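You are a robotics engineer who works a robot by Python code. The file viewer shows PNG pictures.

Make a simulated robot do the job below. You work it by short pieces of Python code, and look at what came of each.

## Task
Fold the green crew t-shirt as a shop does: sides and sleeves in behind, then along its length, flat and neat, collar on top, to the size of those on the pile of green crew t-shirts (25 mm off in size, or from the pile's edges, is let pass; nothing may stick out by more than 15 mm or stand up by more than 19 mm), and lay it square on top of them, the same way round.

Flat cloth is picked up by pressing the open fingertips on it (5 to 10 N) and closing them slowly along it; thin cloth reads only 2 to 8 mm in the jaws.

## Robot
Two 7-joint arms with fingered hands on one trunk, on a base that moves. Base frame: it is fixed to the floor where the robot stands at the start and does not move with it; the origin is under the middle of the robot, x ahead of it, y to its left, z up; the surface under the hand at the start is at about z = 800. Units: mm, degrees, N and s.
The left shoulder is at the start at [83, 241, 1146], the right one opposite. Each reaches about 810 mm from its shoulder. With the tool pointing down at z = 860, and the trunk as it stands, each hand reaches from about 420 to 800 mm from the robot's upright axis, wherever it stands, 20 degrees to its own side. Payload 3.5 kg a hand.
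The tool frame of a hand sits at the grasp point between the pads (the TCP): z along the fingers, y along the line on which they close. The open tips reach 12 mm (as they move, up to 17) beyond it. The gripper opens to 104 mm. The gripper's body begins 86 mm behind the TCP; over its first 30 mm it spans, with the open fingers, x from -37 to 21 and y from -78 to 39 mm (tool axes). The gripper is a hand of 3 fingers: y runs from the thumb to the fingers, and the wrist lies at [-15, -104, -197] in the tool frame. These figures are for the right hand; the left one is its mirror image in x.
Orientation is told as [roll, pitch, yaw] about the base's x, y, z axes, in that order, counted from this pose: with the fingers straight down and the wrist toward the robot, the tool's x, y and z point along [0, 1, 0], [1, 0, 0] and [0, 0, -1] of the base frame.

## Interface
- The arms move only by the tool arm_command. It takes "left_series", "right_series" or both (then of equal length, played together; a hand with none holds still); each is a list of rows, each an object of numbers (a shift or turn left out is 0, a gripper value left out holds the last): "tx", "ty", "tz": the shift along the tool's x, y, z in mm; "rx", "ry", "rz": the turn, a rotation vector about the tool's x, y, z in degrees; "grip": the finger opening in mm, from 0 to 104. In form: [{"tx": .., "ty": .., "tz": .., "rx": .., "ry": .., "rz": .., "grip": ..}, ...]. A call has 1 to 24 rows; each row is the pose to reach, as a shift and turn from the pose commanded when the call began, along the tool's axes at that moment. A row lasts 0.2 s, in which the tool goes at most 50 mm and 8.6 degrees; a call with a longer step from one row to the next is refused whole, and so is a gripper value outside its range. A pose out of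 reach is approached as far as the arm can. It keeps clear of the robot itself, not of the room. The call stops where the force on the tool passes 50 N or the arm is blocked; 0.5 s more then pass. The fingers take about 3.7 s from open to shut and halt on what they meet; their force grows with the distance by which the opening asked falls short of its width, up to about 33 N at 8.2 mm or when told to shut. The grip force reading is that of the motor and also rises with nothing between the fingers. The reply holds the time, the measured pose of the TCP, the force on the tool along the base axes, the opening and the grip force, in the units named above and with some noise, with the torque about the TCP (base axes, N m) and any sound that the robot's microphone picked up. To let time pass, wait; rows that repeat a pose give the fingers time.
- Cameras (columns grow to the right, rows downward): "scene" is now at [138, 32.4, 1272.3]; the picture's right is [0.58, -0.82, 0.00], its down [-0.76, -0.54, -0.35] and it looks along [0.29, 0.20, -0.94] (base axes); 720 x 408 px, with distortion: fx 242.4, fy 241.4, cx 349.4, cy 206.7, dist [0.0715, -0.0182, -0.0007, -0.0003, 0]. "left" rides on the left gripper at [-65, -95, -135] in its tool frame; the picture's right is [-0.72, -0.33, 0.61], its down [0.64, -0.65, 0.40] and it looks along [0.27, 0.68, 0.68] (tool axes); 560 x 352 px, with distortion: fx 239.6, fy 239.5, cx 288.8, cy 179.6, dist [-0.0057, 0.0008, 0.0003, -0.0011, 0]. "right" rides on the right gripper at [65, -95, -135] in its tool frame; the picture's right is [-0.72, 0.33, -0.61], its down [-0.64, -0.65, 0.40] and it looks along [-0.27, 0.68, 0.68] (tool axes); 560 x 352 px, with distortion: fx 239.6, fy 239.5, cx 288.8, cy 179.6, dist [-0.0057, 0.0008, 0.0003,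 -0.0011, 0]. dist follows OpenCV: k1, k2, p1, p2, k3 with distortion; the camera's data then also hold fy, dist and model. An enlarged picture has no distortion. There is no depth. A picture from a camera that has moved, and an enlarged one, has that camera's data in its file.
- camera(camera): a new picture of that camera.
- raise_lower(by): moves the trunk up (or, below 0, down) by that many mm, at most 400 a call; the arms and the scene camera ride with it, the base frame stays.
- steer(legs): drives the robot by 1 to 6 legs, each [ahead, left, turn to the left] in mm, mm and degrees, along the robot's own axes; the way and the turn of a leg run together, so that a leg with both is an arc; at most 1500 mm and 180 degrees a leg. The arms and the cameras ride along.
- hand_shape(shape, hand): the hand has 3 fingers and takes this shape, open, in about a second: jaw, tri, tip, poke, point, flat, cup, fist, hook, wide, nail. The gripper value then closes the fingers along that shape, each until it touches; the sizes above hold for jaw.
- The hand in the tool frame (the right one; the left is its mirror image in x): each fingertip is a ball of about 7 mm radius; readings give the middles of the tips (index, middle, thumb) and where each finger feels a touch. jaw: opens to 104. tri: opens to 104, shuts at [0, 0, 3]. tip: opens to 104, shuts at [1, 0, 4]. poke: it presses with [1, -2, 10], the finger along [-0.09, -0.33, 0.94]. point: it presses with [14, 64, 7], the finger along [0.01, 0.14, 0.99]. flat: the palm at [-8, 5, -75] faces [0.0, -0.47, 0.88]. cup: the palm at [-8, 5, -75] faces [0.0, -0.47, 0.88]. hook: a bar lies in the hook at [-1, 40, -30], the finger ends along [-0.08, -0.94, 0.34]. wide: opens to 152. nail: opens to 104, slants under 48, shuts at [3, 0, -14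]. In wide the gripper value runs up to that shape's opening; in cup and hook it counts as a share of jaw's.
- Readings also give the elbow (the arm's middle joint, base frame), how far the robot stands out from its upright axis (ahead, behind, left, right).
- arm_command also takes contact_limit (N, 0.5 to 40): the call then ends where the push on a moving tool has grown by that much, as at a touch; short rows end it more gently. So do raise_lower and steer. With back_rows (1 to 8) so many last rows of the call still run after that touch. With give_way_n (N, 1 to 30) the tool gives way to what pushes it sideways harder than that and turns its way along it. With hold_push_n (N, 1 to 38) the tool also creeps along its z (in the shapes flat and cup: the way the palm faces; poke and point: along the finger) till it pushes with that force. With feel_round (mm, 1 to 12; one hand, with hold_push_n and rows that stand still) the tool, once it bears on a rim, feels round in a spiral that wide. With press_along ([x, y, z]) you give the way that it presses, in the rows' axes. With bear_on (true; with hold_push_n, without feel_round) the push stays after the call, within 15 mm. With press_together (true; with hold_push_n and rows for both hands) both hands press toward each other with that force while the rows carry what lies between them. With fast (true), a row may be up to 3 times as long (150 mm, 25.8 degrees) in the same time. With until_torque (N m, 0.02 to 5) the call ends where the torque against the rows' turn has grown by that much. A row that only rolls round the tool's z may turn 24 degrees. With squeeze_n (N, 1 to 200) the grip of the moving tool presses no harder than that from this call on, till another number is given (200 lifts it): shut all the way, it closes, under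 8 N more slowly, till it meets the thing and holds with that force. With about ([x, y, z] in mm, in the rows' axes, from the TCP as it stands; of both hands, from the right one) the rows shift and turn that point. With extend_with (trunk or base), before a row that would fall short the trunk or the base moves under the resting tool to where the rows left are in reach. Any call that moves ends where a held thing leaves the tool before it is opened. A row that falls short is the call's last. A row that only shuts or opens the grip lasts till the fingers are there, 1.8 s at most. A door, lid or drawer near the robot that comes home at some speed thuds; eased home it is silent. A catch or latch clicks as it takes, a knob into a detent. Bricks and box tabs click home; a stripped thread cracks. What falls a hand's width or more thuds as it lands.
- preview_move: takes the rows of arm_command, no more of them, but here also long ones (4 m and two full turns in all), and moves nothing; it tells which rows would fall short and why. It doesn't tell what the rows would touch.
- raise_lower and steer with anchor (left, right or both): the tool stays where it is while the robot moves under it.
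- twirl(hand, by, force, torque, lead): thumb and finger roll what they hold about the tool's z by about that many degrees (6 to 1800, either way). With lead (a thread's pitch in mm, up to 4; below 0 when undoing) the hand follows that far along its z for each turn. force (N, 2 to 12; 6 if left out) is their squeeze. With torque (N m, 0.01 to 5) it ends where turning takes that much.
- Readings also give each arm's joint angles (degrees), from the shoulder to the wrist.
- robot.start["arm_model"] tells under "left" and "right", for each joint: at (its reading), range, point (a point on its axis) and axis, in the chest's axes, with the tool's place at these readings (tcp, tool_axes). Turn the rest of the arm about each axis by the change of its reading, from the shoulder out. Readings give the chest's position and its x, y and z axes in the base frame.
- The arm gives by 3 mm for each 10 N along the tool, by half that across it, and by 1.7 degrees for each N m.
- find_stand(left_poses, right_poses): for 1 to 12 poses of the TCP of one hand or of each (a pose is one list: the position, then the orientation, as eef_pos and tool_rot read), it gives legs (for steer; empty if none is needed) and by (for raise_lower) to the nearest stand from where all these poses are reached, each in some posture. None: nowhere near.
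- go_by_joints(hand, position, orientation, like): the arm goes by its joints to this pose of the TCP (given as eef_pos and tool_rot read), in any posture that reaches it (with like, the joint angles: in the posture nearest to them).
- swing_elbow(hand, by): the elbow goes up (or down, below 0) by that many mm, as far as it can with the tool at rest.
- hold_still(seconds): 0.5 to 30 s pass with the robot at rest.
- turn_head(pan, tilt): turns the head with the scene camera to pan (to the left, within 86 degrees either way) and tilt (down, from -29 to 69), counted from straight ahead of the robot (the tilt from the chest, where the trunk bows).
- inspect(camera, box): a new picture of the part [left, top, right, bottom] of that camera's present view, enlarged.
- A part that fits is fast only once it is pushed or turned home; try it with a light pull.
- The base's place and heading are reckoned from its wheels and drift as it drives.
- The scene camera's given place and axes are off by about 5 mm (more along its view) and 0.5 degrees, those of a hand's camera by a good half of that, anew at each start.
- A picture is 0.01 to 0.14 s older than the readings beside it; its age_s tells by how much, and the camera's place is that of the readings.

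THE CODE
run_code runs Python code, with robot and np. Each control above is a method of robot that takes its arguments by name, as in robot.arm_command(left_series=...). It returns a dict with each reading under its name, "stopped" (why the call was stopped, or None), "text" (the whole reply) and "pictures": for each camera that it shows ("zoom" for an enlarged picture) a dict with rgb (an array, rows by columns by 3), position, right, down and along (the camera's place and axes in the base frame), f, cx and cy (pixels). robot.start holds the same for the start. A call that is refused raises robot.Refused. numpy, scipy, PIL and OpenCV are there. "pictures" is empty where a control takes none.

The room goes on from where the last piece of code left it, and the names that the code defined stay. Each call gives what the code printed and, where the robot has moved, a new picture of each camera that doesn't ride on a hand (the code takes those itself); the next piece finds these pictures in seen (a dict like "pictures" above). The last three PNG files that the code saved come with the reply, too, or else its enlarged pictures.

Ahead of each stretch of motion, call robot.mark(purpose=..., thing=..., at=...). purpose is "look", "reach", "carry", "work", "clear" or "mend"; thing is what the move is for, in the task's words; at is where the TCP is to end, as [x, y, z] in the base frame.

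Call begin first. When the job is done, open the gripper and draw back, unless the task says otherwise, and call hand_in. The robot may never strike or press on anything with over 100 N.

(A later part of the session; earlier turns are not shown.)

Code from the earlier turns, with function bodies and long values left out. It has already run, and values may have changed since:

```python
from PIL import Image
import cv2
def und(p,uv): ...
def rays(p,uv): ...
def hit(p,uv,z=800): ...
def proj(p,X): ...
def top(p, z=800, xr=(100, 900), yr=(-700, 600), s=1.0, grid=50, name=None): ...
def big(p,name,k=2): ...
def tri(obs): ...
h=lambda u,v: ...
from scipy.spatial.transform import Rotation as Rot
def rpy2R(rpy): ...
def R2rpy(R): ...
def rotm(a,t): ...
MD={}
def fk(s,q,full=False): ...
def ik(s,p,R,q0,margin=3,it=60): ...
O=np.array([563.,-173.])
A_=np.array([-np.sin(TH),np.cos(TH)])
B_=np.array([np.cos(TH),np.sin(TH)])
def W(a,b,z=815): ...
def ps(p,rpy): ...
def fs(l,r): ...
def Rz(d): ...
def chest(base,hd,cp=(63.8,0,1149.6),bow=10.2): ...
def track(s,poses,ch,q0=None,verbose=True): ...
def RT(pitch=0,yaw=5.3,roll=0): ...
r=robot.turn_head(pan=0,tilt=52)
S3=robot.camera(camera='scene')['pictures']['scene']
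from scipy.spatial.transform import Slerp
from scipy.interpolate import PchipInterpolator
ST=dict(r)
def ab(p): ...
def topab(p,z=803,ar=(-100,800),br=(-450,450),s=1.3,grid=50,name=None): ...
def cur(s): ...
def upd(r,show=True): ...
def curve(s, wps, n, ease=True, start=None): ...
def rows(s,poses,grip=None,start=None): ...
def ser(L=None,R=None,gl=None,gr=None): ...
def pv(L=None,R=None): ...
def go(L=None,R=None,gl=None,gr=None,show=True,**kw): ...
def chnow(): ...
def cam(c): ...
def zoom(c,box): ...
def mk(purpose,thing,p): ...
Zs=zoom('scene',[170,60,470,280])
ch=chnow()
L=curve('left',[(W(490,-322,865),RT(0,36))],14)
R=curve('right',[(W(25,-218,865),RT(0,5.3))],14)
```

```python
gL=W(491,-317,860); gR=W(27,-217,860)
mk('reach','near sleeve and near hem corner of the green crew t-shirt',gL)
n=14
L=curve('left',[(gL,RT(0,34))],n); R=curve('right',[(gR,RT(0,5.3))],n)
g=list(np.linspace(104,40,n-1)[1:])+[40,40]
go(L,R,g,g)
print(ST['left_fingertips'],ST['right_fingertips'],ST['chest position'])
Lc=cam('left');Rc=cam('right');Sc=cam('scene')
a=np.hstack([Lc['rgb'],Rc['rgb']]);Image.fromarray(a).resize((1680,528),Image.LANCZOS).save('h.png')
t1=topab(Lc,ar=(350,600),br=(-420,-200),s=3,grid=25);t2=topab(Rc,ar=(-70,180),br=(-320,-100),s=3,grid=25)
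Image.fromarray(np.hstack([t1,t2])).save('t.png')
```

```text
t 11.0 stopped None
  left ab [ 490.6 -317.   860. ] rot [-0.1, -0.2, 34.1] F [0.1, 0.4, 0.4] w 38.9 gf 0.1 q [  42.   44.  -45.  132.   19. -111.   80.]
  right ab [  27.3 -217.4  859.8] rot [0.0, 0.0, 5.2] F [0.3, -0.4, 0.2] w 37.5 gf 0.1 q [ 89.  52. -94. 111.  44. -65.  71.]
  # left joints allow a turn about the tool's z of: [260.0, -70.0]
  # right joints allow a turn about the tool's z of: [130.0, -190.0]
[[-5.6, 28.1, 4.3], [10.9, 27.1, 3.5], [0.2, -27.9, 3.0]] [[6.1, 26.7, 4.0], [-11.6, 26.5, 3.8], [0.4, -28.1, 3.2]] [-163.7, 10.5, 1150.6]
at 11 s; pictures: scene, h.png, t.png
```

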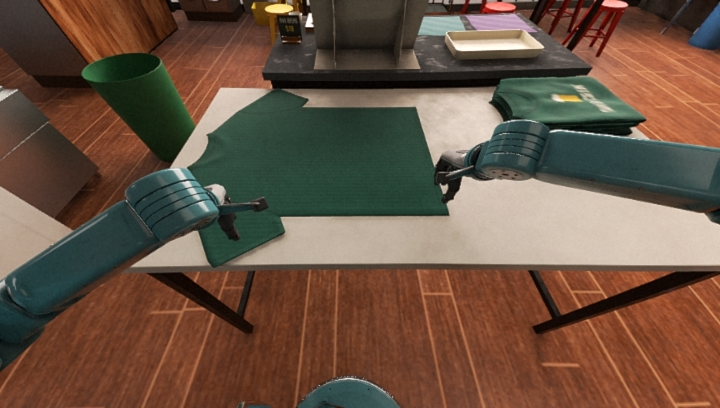

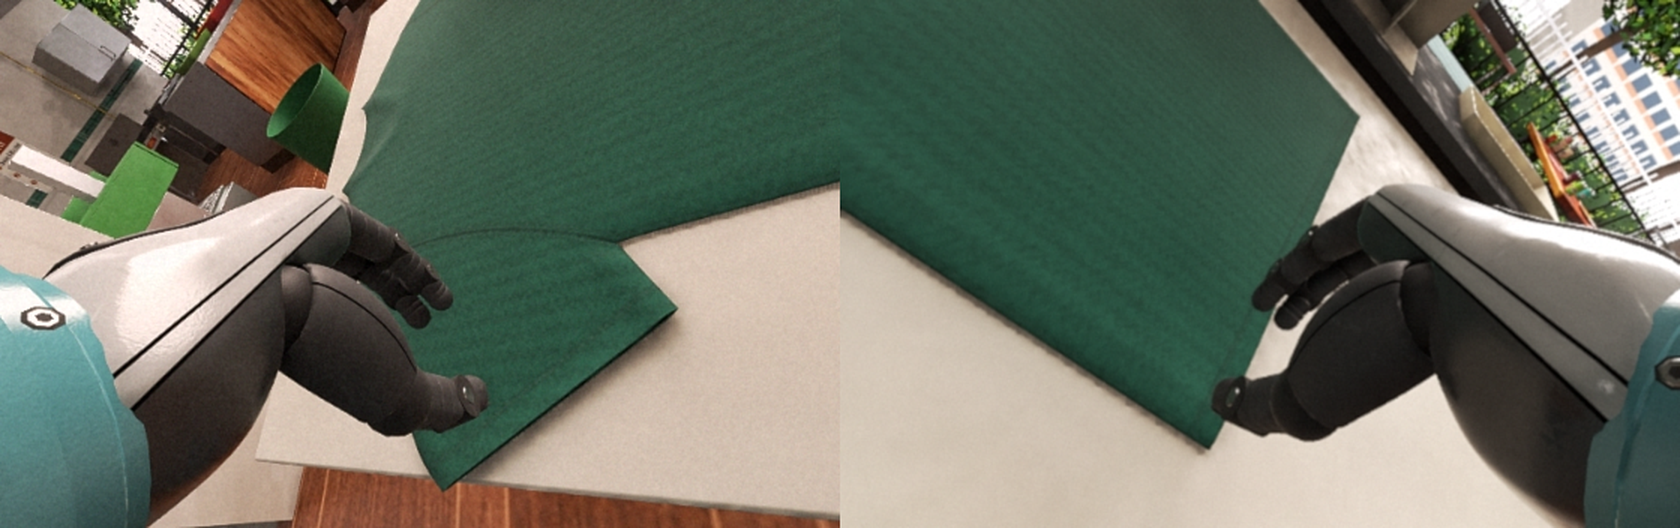

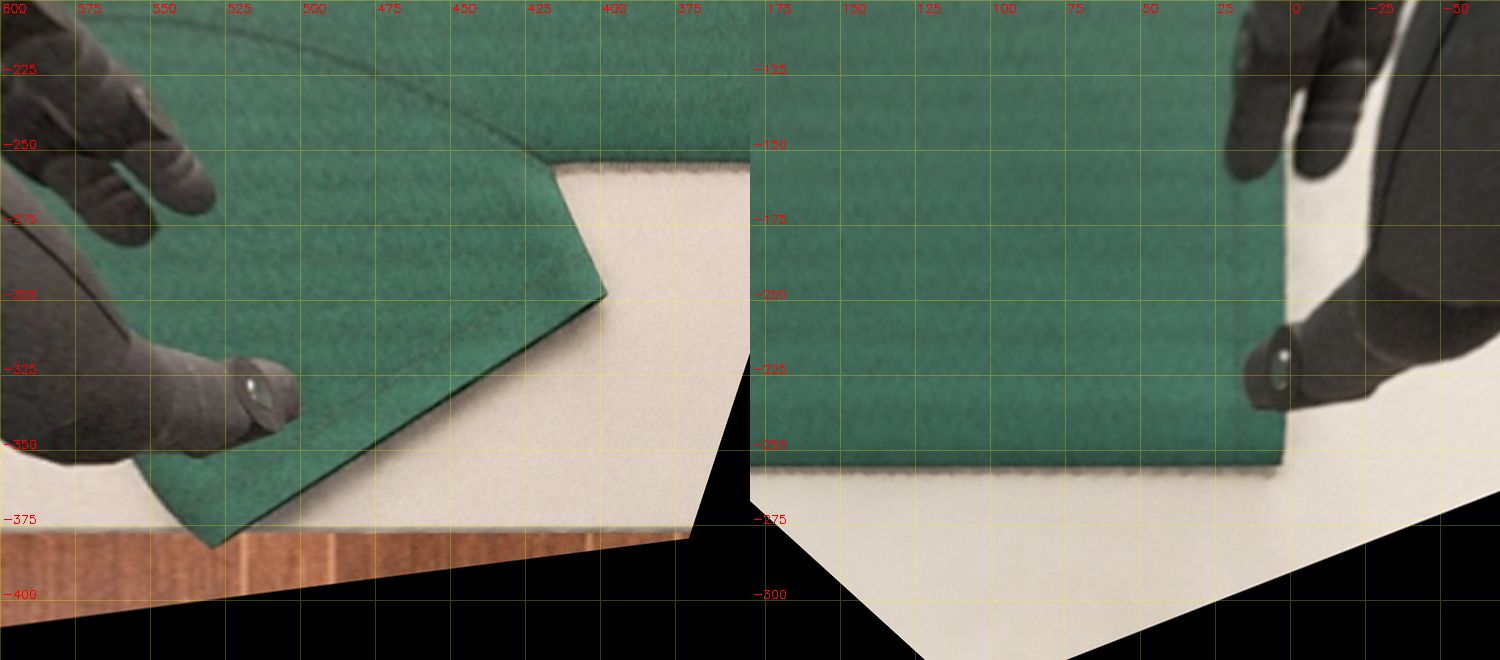

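```python
gL=W(486,-319,823); gR=W(27,-222,823)
mk('reach','near sleeve and near hem corner of the green crew t-shirt',W(486,-319,813))
go(curve('left',[(gL,RT(0,34))],4),curve('right',[(gR,RT(0,5.3))],4),show=False)
r=robot.arm_command(left_series=[{}]*7,right_series=[{}]*7,hold_push_n=7); upd(r)
print(ST['left_fingertips'],ST['right_fingertips'])
def hands(name='h.png',k=1.5):
    global Lc,Rc
    Lc=cam('left');Rc=cam('right')
    a=np.hstack([Lc['rgb'],Rc['rgb']]); a=(255*(a/255.)**0.75).astype(np.uint8)
    Image.fromarray(a).resize((int(1120*k),int(352*k)),Image.LANCZOS).save(name)
def tips(name='hz.png',box=(190,130,400,300)):
    zl=zoom('left',box); zr=zoom('right',(577-box[2],box[1],577-box[0],box[3]))
    a=np.hstack([zl['rgb'],zr['rgb']]); a=(255*(a/255.)**0.7).astype(np.uint8)
    Image.fromarray(a).resize((int(a.shape[1]*1.4),int(a.shape[0]*1.4)),Image.LANCZOS).save(name)
    return zl,zr
tips()
```

```text
t 14.3 stopped None
  left ab [ 486.8 -319.1  813.7] rot [0.0, 0.0, 34.1] F [-0.2, -0.2, 7.3] w 41.4 gf 0.1 q [  38.   43.  -48.  129.   13. -104.   81.]
  right ab [  26.9 -221.2  812.8] rot [0.0, -0.3, 5.2] F [-1.0, -0.6, 5.8] w 40.9 gf 0.0 q [ 84.  51. -97. 108.  37. -61.  75.]
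  # left joints allow a turn about the tool's z of: [260.0, -10.0]
  # right joints allow a turn about the tool's z of: [140.0, -40.0]
[[-6.0, 27.1, 2.8], [10.9, 27.1, 3.5], [0.2, -27.9, 3.0]] [[6.1, 26.7, 4.0], [-10.9, 27.1, 3.4], [0.4, -28.1, 3.2]]
at 14 s; pictures: scene, hz.png
```

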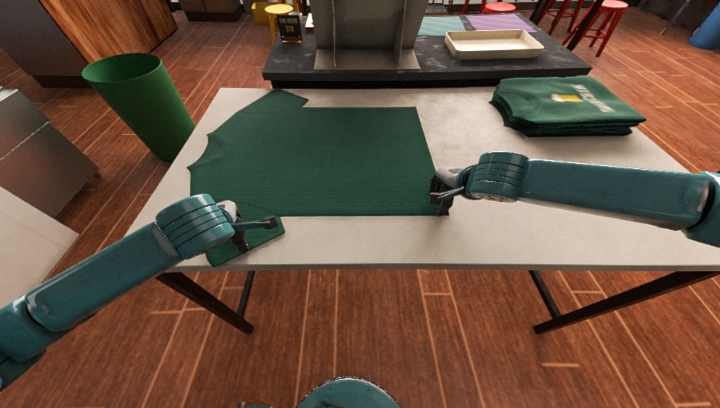

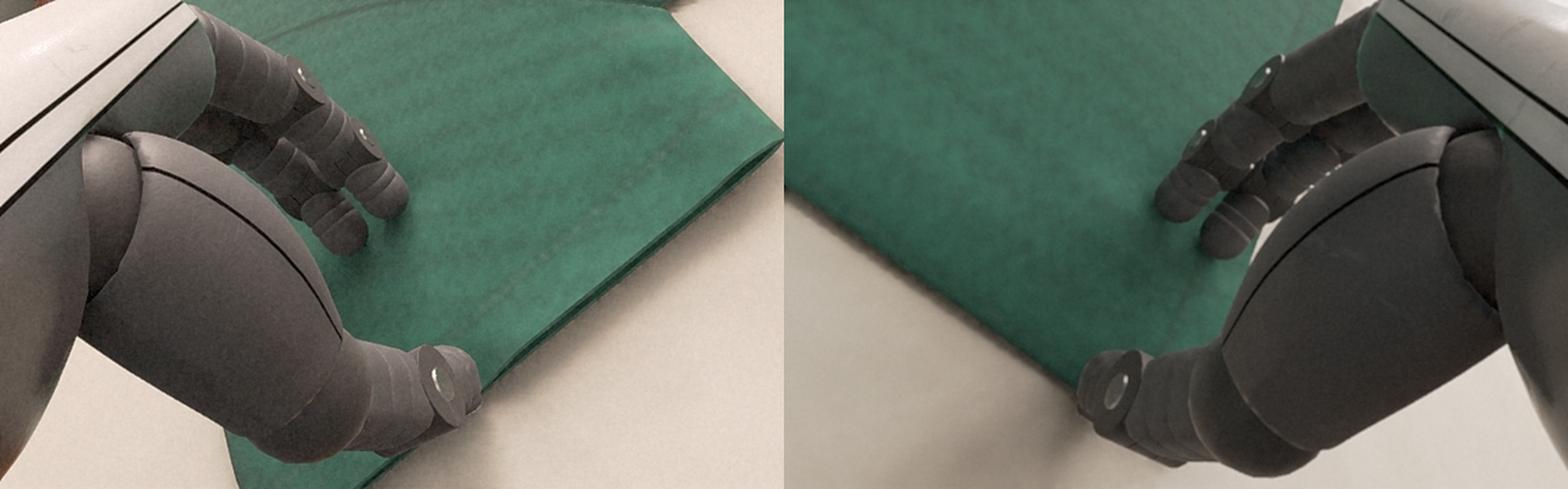

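```python
mk('work','pinch the near sleeve and near hem corner',cur('left')[0])
gs=[36,32,28,24,20,16,12,8,4,0,0]
r=robot.arm_command(left_series=[{'grip':x} for x in gs],right_series=[{'grip':x} for x in gs],hold_push_n=7); upd(r)
print(ST['left_fingertips'],ST['right_fingertips'])
tips()
Zs=zoom('scene',[170,60,470,280]); big(Zs,'z.png',2)
```

```text
t 19.2 stopped None
  left ab [ 485.9 -318.7  812.9] rot [-0.2, -0.1, 34.1] F [0.7, -0.6, 6.6] w 3.5 gf 32.8 q [  37.   43.  -48.  129.   13. -104.   81.]
  right ab [  26.7 -220.9  812.4] rot [0.1, -0.4, 5.2] F [-0.7, -1.6, 8.2] w 6.4 gf 32.6 q [ 84.  51. -96. 108.  37. -61.  75.]
  # left joints allow a turn about the tool's z of: [260.0, -10.0]
  # right joints allow a turn about the tool's z of: [140.0, -40.0]
[[-6.7, 8.4, 3.0], [11.4, 7.3, 1.8], [1.9, -3.5, 0.8]] [[6.0, 9.7, 3.3], [-11.0, 8.7, 3.1], [2.3, -6.2, 1.1]]
at 20 s; pictures: scene, hz.png, z.png
```

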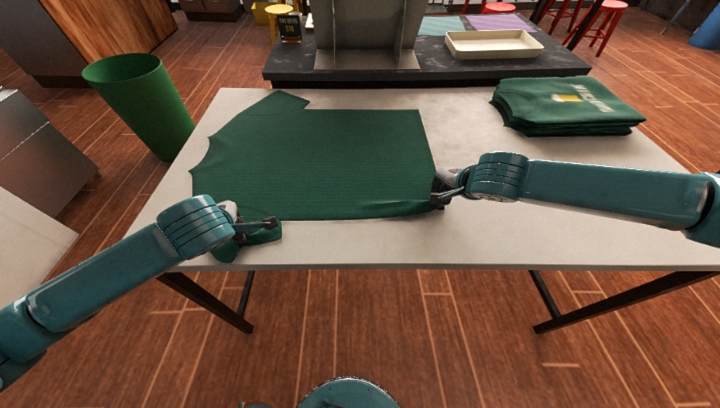

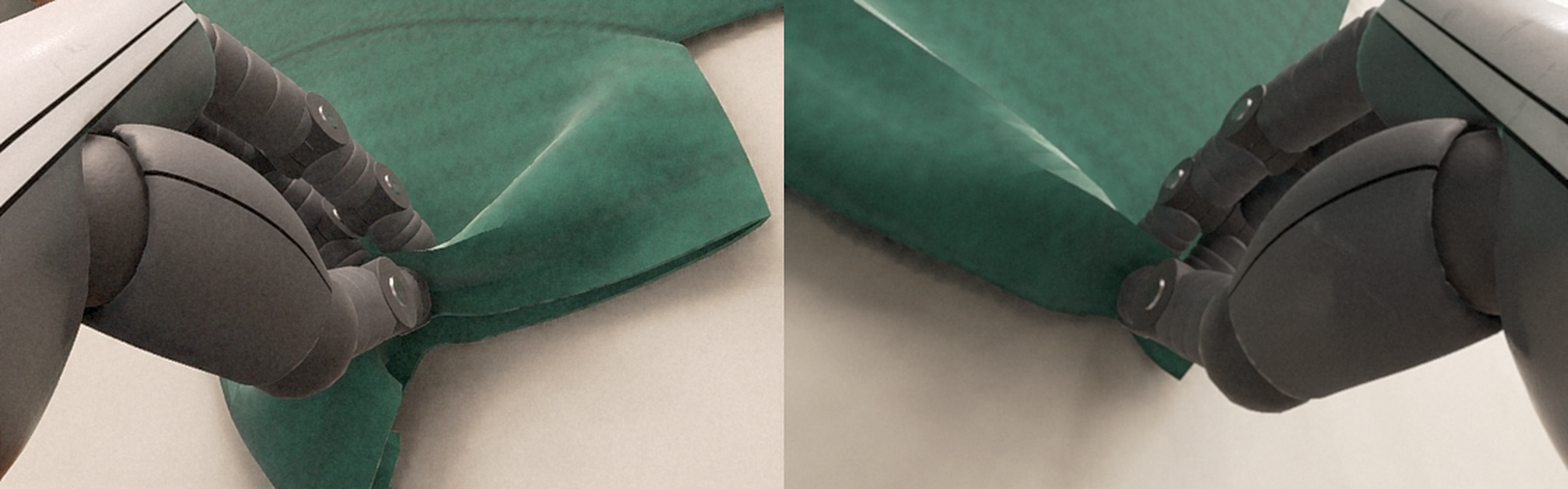

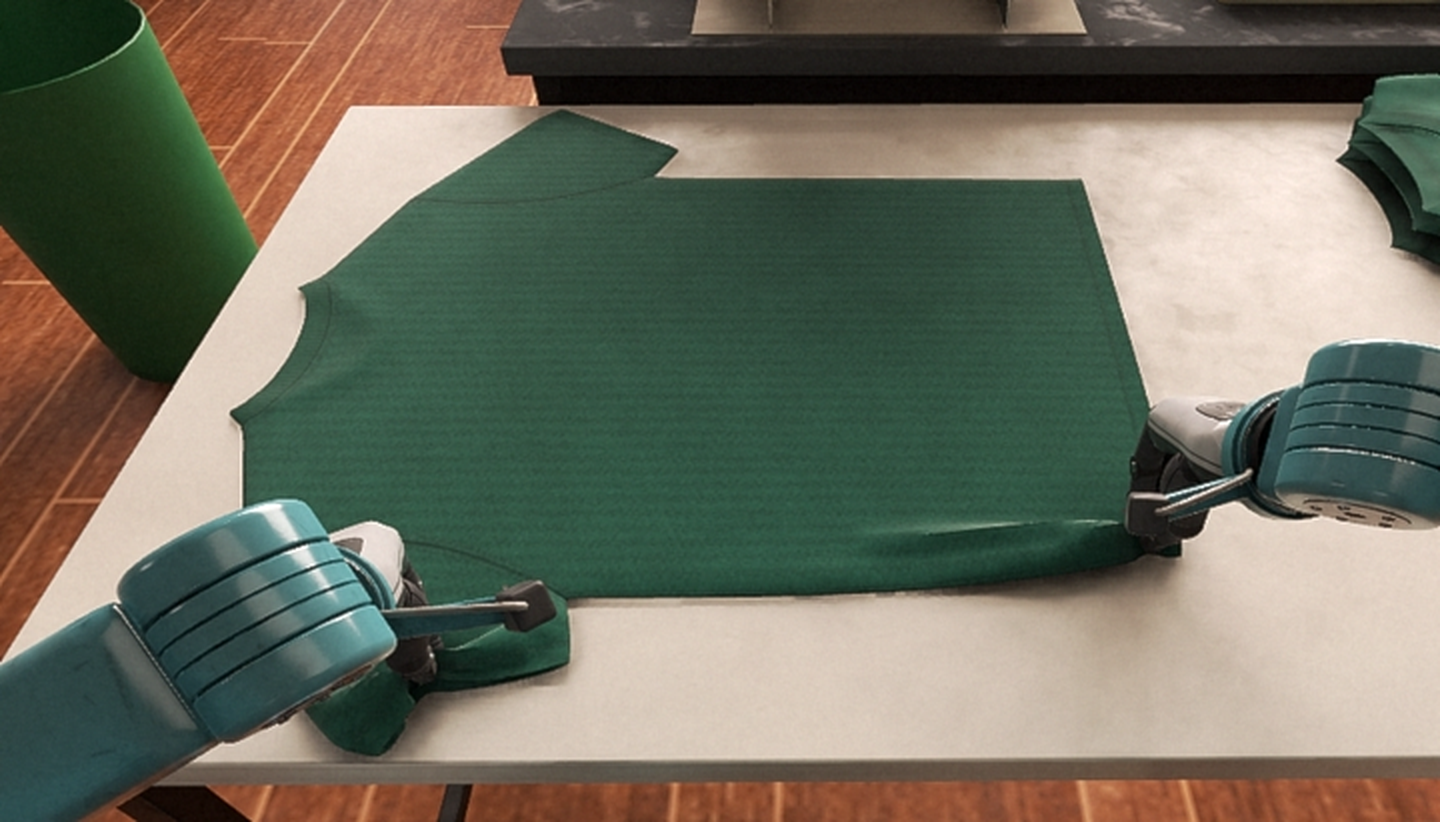

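```python
L=curve('left',[(W(487,-335,835),RT(0,30)),(W(488,-392,866),RT(0,20))],10)
R=curve('right',[(W(26,-240,824),RT(0,5.3)),(W(24,-303,833),RT(0,5.3))],10)
o=pv(L,R)
if 'every row' in o['text']:
    mk('work','draw the green crew t-shirt nearer and raise its near side',L[-1][0])
    go(L,R)
    tips()
    Zs=zoom('scene',[150,70,490,300]); topab(Zs,name='t.png',br=(-500,400))
```

```text
left hand would fall short: row 8, 9, 10 (row 8: joint 4 at its end (1 is at the shoulder); short by 10.0 mm and 1.0 degrees; the last pose is in reach with the trunk moved by 50.0 mm; with extend_with the robot looks for a place from which the rows are in reach)
left fingertips at the last pose, as now bent (base frame): [[137.0, 275.0, 860.0], [131.0, 290.0, 861.0], [123.0, 278.0, 862.0]]
right fingertips at the last pose, as now bent (base frame): [[268.0, -170.0, 826.0], [269.0, -186.0, 826.0], [252.0, -176.0, 828.0]]
at 20 s; pictures: scene
```

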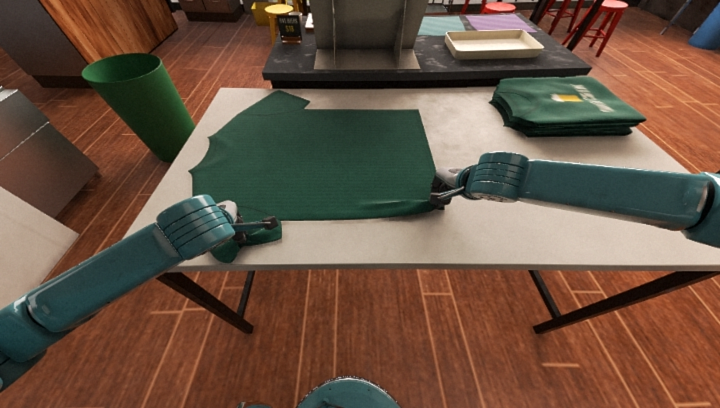

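```python
for yaw,pit,z in [(15,6,860),(10,8,860),(10,10,866),(5,10,860)]:
    L=curve('left',[(W(487,-335,835),RT(2,28)),(W(488,-393,z),RT(pit,yaw))],10)
    print(yaw,pit,z); o=robot.preview_move(**ser(L,R)); print(o['text'].split('\n')[0])
    if 'every row' in o['text']: break
if 'every row' in o['text']:
    mk('work','draw the green crew t-shirt nearer and raise its near side',L[-1][0])
    go(L,R)
    tips()
    Zs=zoom('scene',[150,70,490,300]); topab(Zs,name='t.png',br=(-500,400))
```

```text
15 6 860
left hand would fall short: row 9, 10 (row 9: joint 4 at its end (1 is at the shoulder); short by 6.0 mm and 1.0 degrees; the last pose is in reach with the trunk moved by 50.0 mm; with extend_with the robot looks for a place from which the rows are in reach)
10 8 860
left hand would fall short: row 10 (row 10: joint 4 at its end (1 is at the shoulder); short by 5.0 mm and 1.0 degrees; the last pose is in reach with the trunk moved by 50.0 mm; with extend_with the robot looks for a place from which the rows are in reach)
10 10 866
every row is in reach
t 22.0 stopped None
  left ab [ 488.6 -393.1  863.6] rot [-0.1, 10.5, 9.9] F [0.5, 0.6, 0.0] w 2.1 gf 33.1 q [ 36.  57. -37. 144.  41. -99.  66.]
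  right ab [  24.2 -303.9  829.4] rot [0.0, 0.3, 5.2] F [0.1, 0.0, 0.4] w 6.4 gf 32.8 q [ 82.  60. -96. 129.  32. -70.  81.]
  # left joints allow a turn about the tool's z of: [250.0, -80.0]
  # right joints allow a turn about the tool's z of: [100.0, -230.0]
at 22 s; pictures: scene, hz.png, t.png
```

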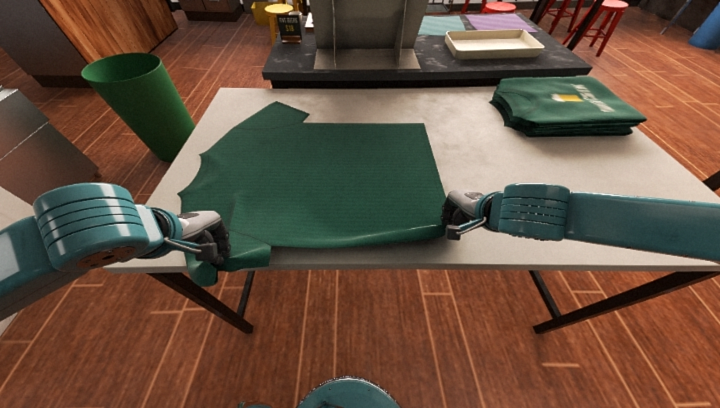

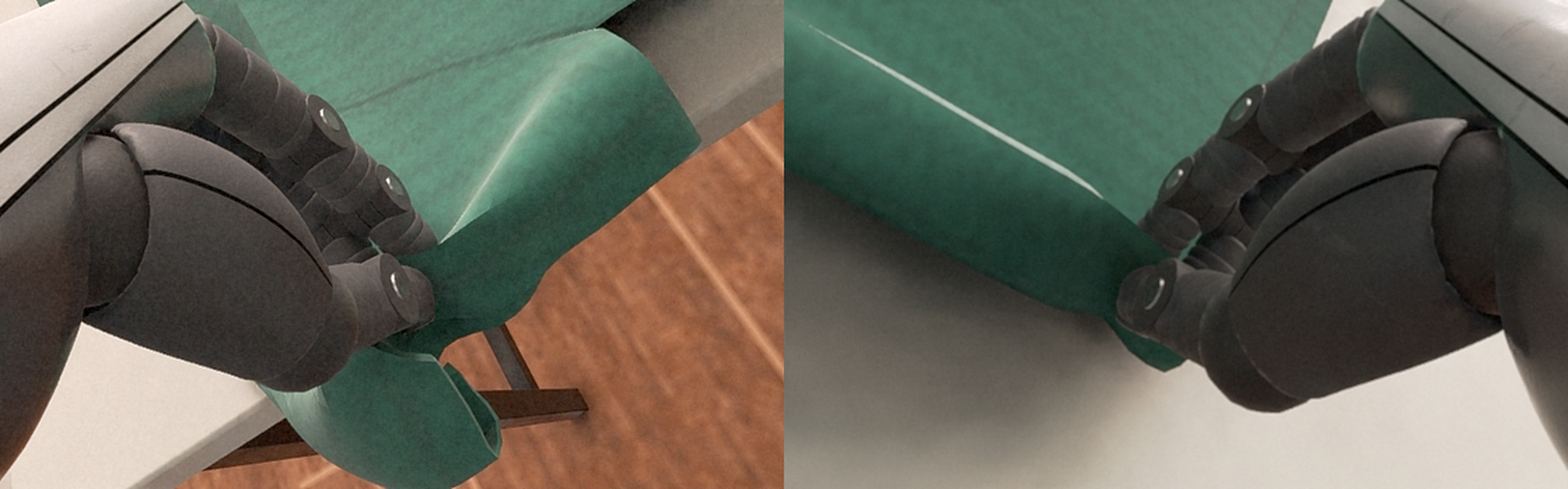

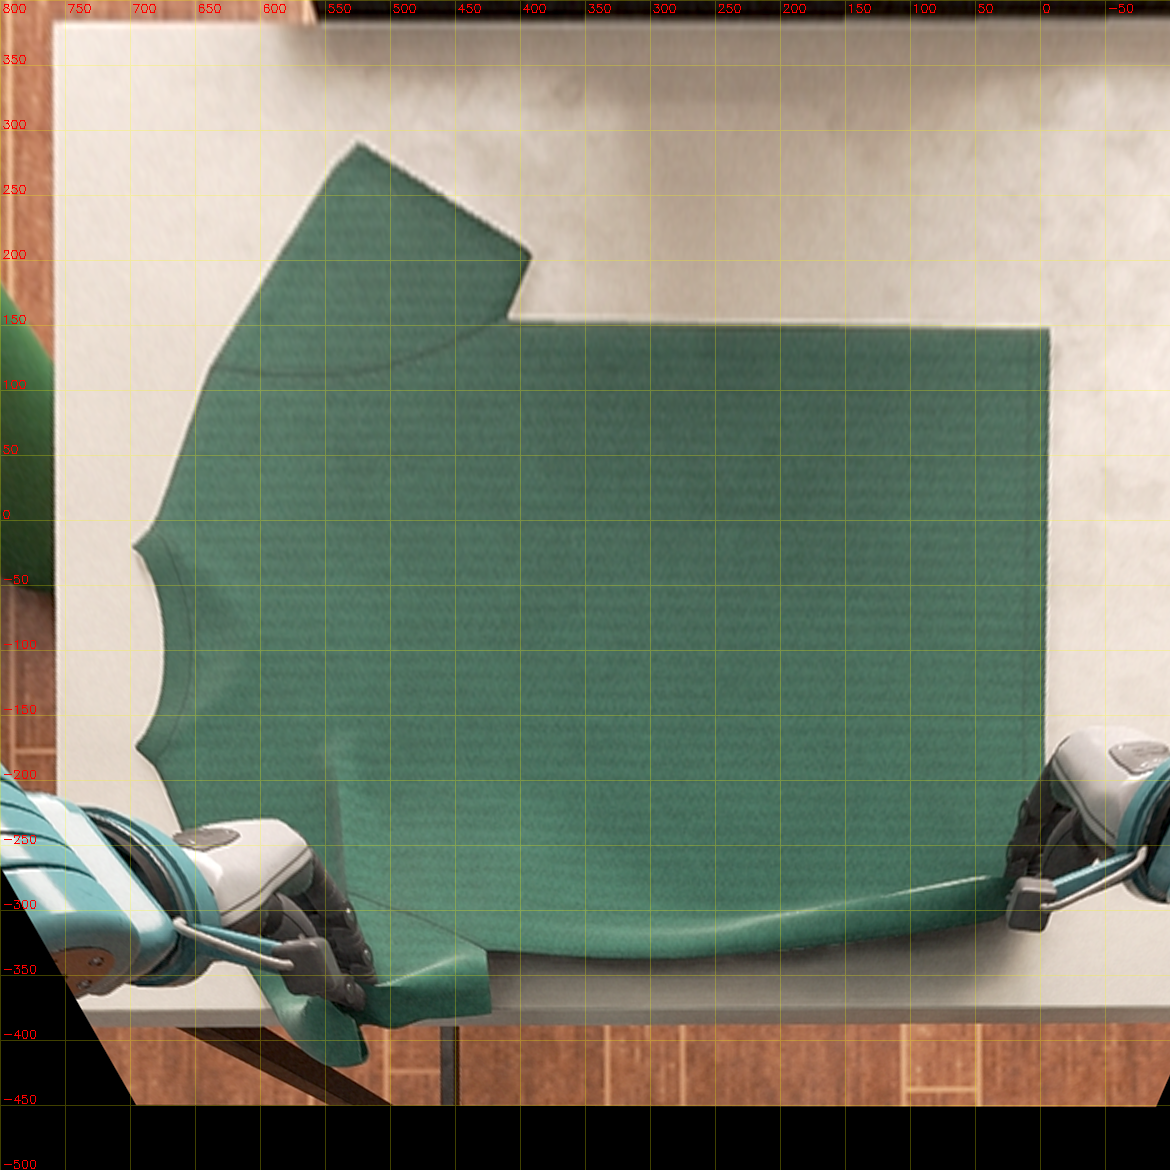

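```python
def arc(F,r,phi): 
    return F-r*np.cos(np.radians(phi)),806+r*np.sin(np.radians(phi))
wl=[];wr=[]
for phi,pit,yaw in [(45,10,8),(68,10,4),(90,10,0),(115,10,-8),(140,10,-15)]:
    b,z=arc(-246,156,phi); wl.append((W(486,b,z),RT(pit,yaw)))
    b,z=arc(-250,58,phi); wr.append((W(22,b,z+3),RT(phi/7,5.3)))
wl.append((W(484,-100,836),RT(10,-20))); wr.append((W(22,-200,830),RT(22,5.3)))
L=curve('left',wl,20);R=curve('right',wr,20)
o=robot.preview_move(**ser(L,R)); print(o['text'].split('\n')[0])
if 'every row' in o['text']:
    mk('work','fold the near side and sleeve onto the back',L[-1][0])
    go(L,R)
    hands()
    Zs=zoom('scene',[150,70,490,300]); topab(Zs,name='t.png',br=(-400,400)); big(Zs,'z.png')
```

```text
every row is in reach
t 26.7 stopped None
  left ab [483.9 -99.3 835.6] rot [0.1, 10.1, -19.9] F [-0.2, 0.8, 1.3] w 2.1 gf 33.3 q [ 73.  24. -49.  55.  56. -70.  -7.]
  right ab [  22.  -199.6  829.3] rot [0.0, 22.1, 5.7] F [-0.5, -0.7, 1.1] w 4.8 gf 32.4 q [ 90.  40. -93.  83.  73. -70.  46.]
  # left joints allow a turn about the tool's z of: [20.0, -90.0]
  # right joints allow a turn about the tool's z of: [90.0, -80.0]
at 27 s; pictures: scene, h.png, t.png, z.png
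```

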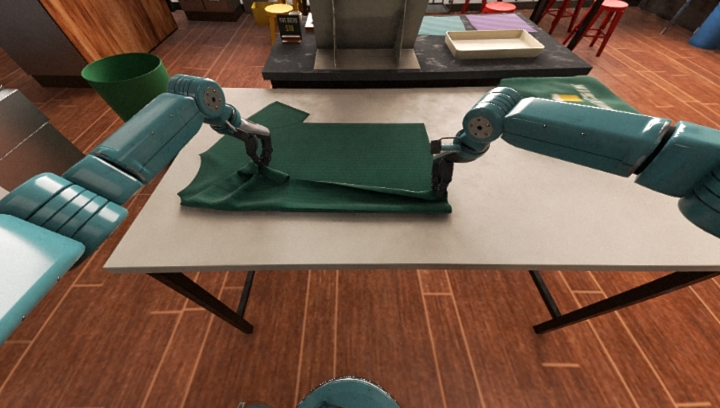

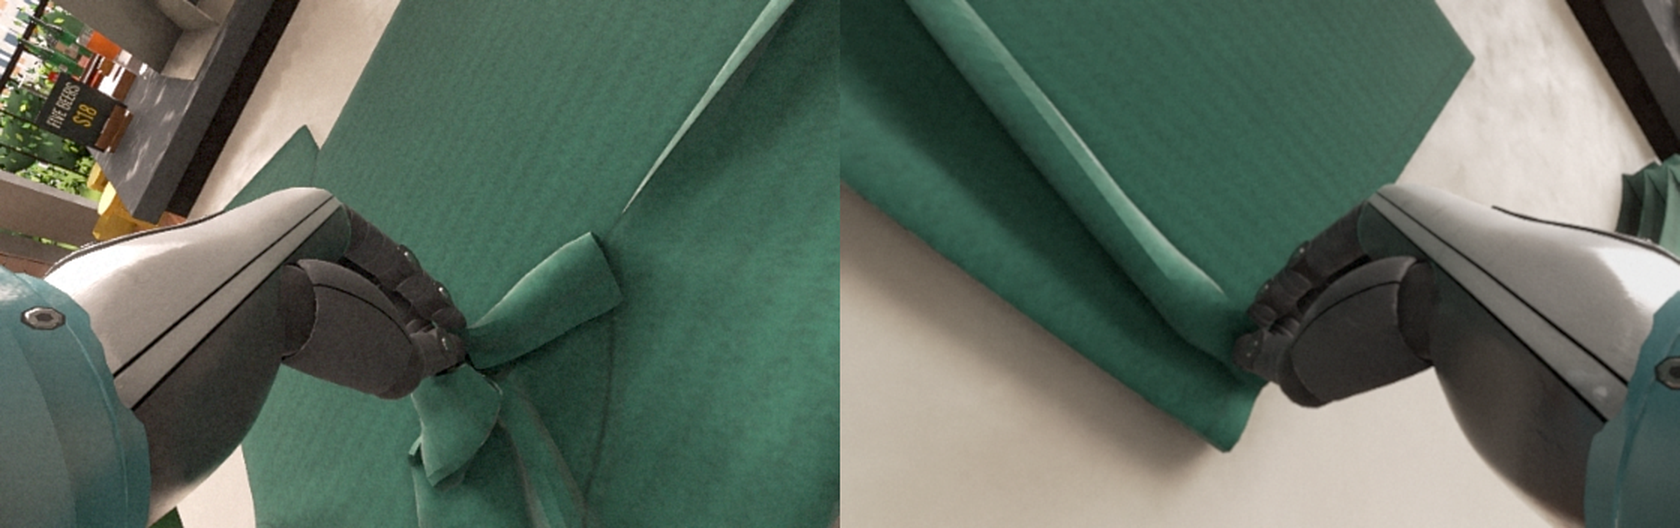

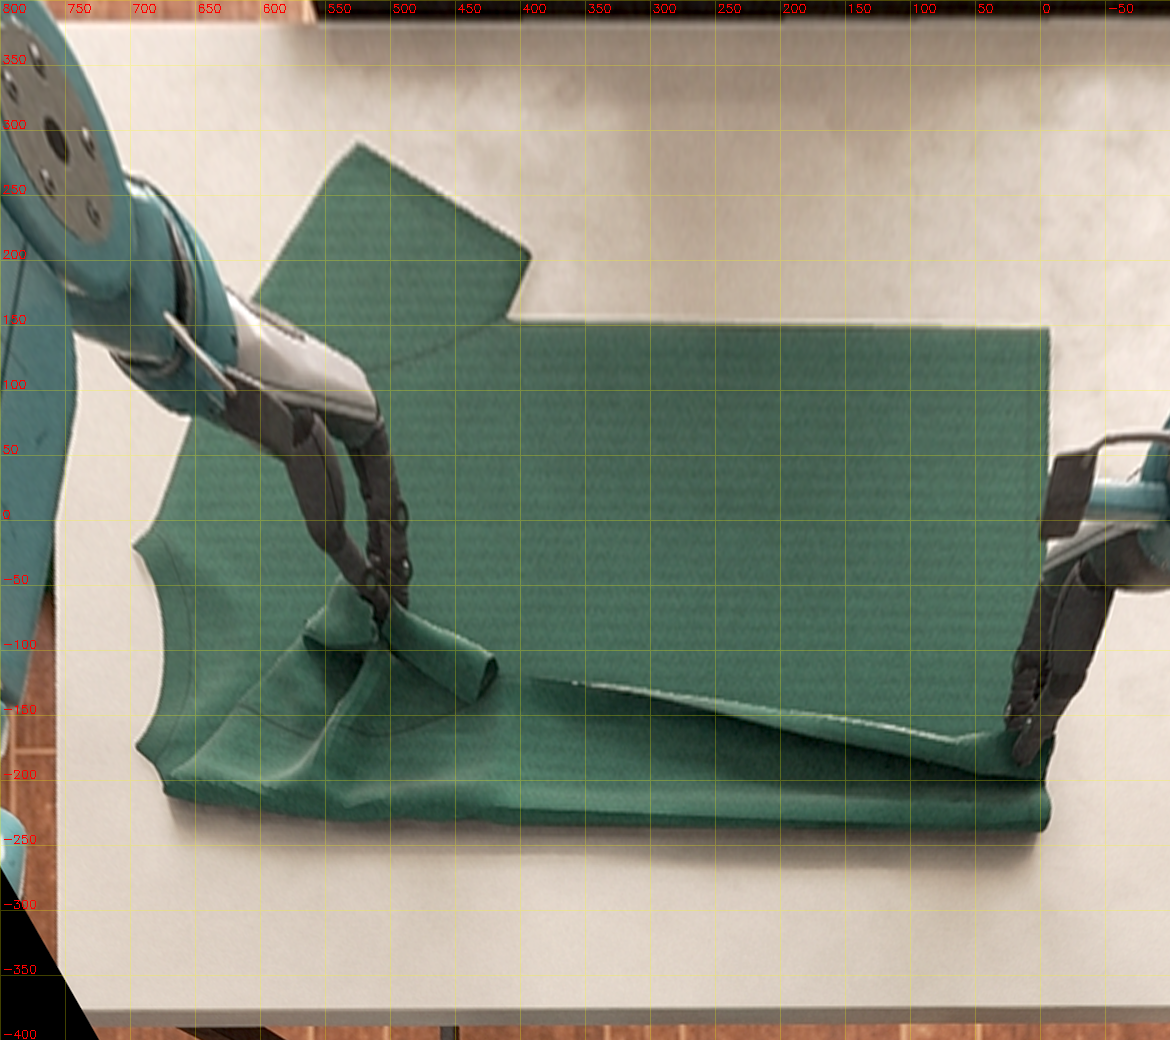

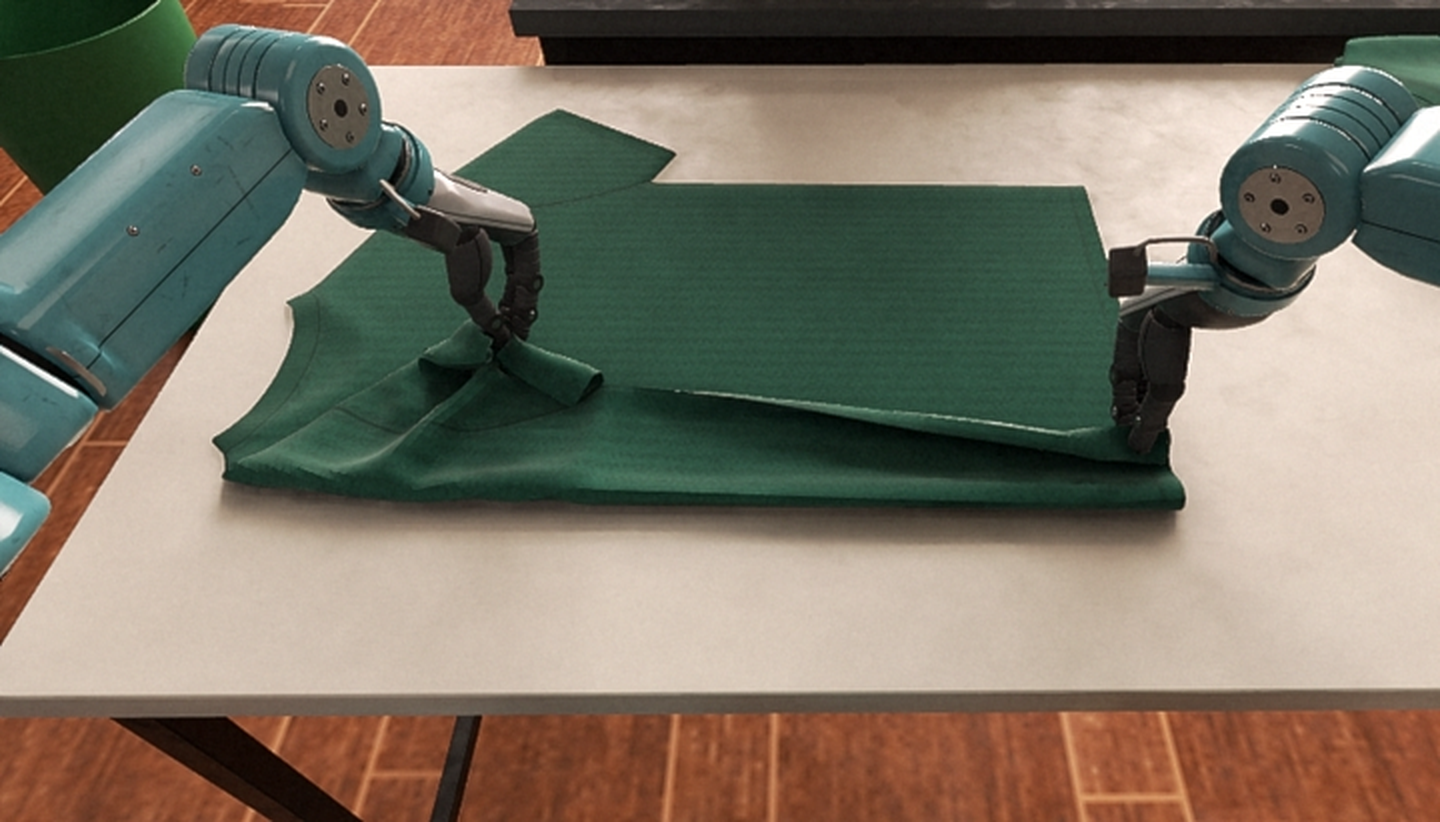

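```python
def zs(box,name,c='scene',k=2):
    z=zoom(c,box); a=(255*(z['rgb']/255.)**0.7).astype(np.uint8)
    Image.fromarray(a).resize((int(a.shape[1]*k),int(a.shape[0]*k)),Image.LANCZOS).save(name); return z
Za=zs([165,140,305,230],'z.png')
Zb=zs([380,160,480,230],'z2.png')
print(ab(Za['position']))
```

```text
[ 249.63657402 -600.50827714 1292.5       ]
at 27 s; pictures: z.png, z2.png
```

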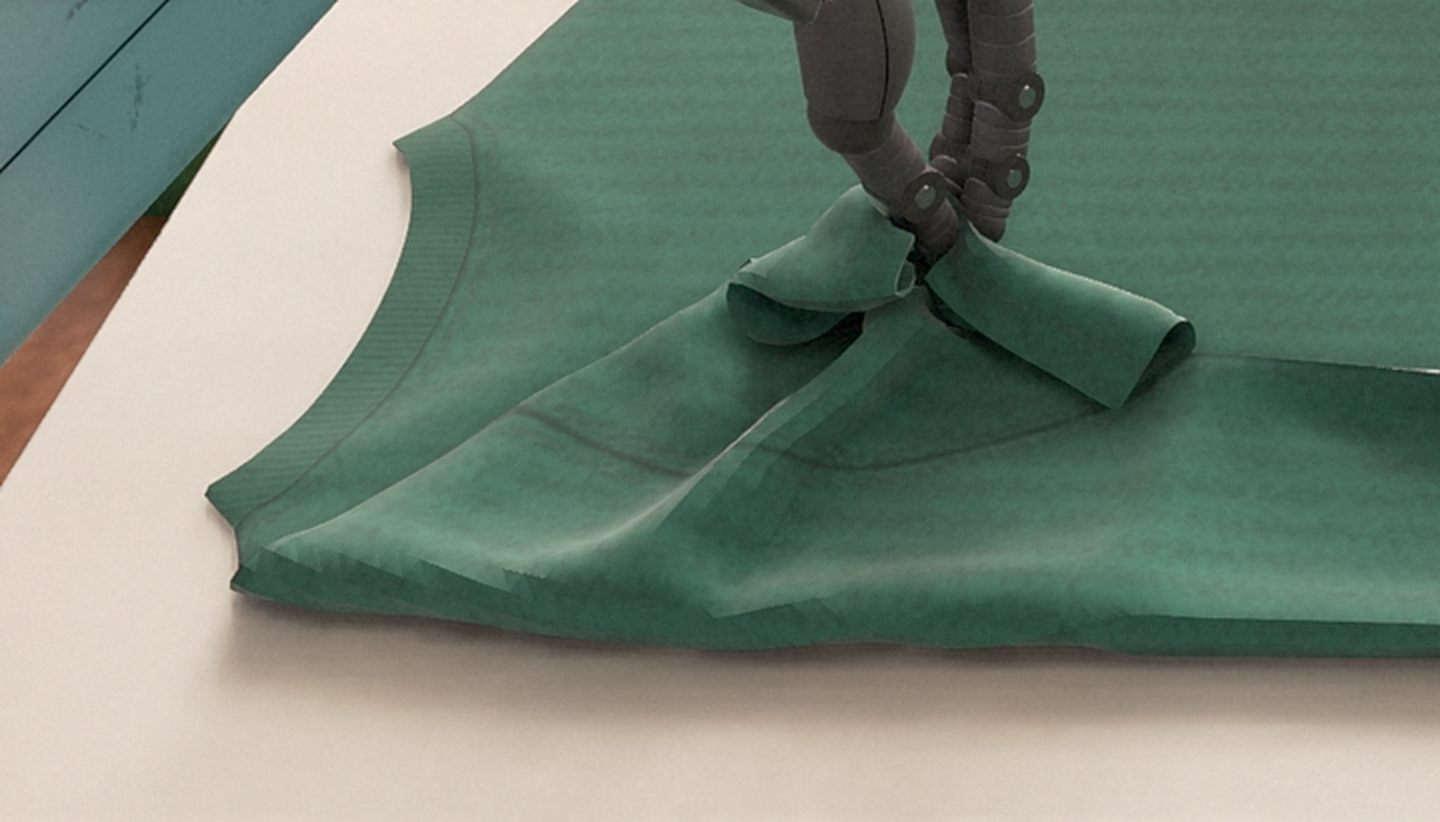

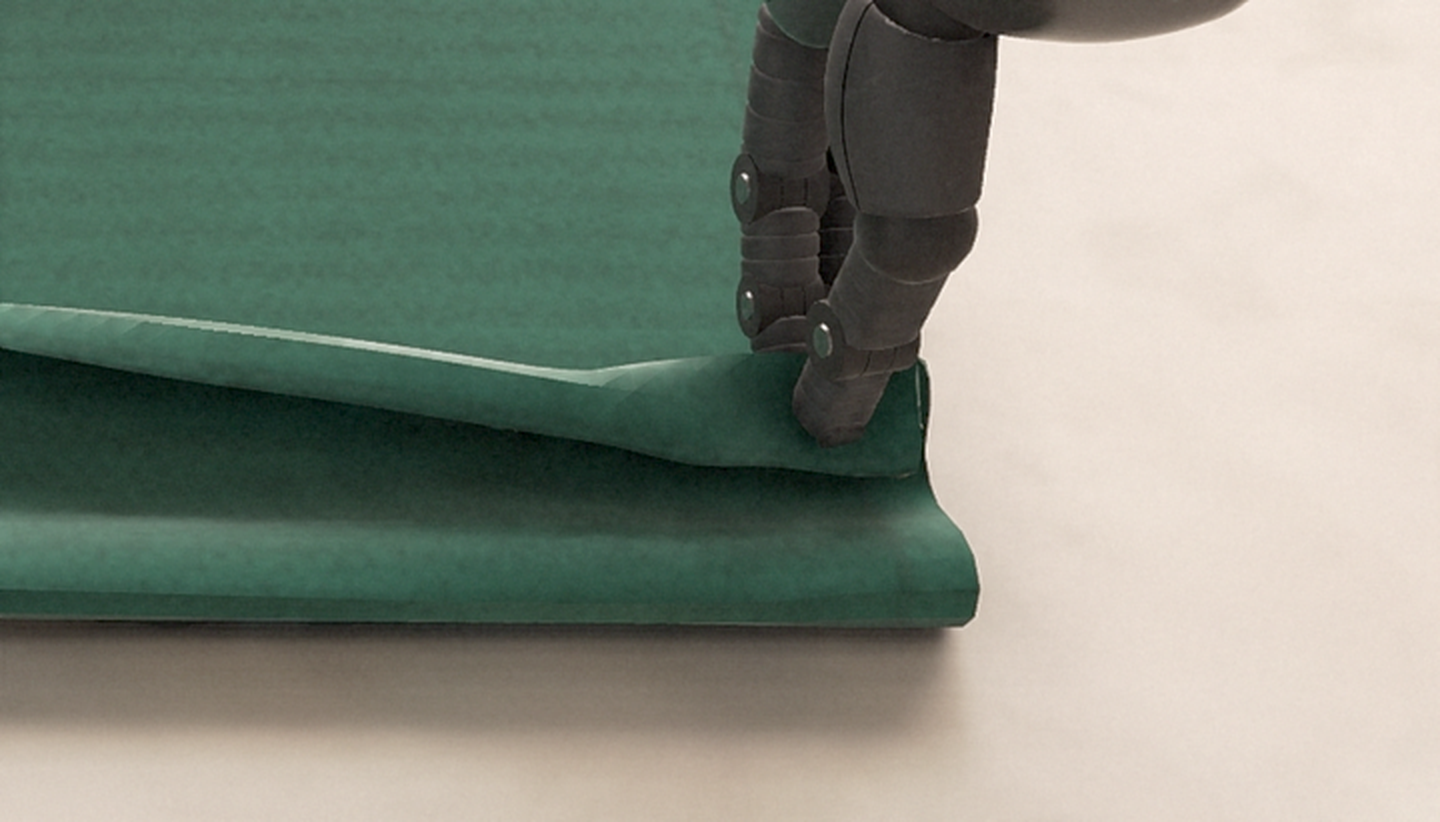

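```python
L=curve('left',[(W(481,-170,895),RT(10,-10)),(W(478,-260,918),RT(10,2)),(W(477,-330,900),RT(10,10)),(W(477,-368,878),RT(10,14))],13)
R=curve('right',[(W(22,-220,845),RT(18,5.3)),(W(22,-250,853),RT(14,5.3))],13)
o=robot.preview_move(**ser(L,R)); print(o['text'].split('\n')[0])
if 'every row' in o['text']:
    mk('mend','free the shoulder of the green crew t-shirt',L[-1][0])
    go(L,R)
    Zs=zs([150,70,490,300],'z.png'); topab(Zs,name='t.png',br=(-450,350))
```

```text
every row is in reach
t 29.9 stopped None
  left ab [ 477.2 -368.7  877.9] rot [0.0, 9.8, 13.6] F [-0.3, 0.2, 1.2] w 2.1 gf 32.7 q [  46.   53.  -43.  140.   42. -103.   70.]
  right ab [  22.4 -250.1  853.3] rot [-0.1, 14.1, 5.1] F [-0.1, -0.6, 1.0] w 4.8 gf 33.2 q [ 91.  51. -92. 107.  61. -71.  62.]
  # left joints allow a turn about the tool's z of: [250.0, -90.0]
  # right joints allow a turn about the tool's z of: [140.0, -130.0]
at 30 s; pictures: scene, z.png, t.png
```

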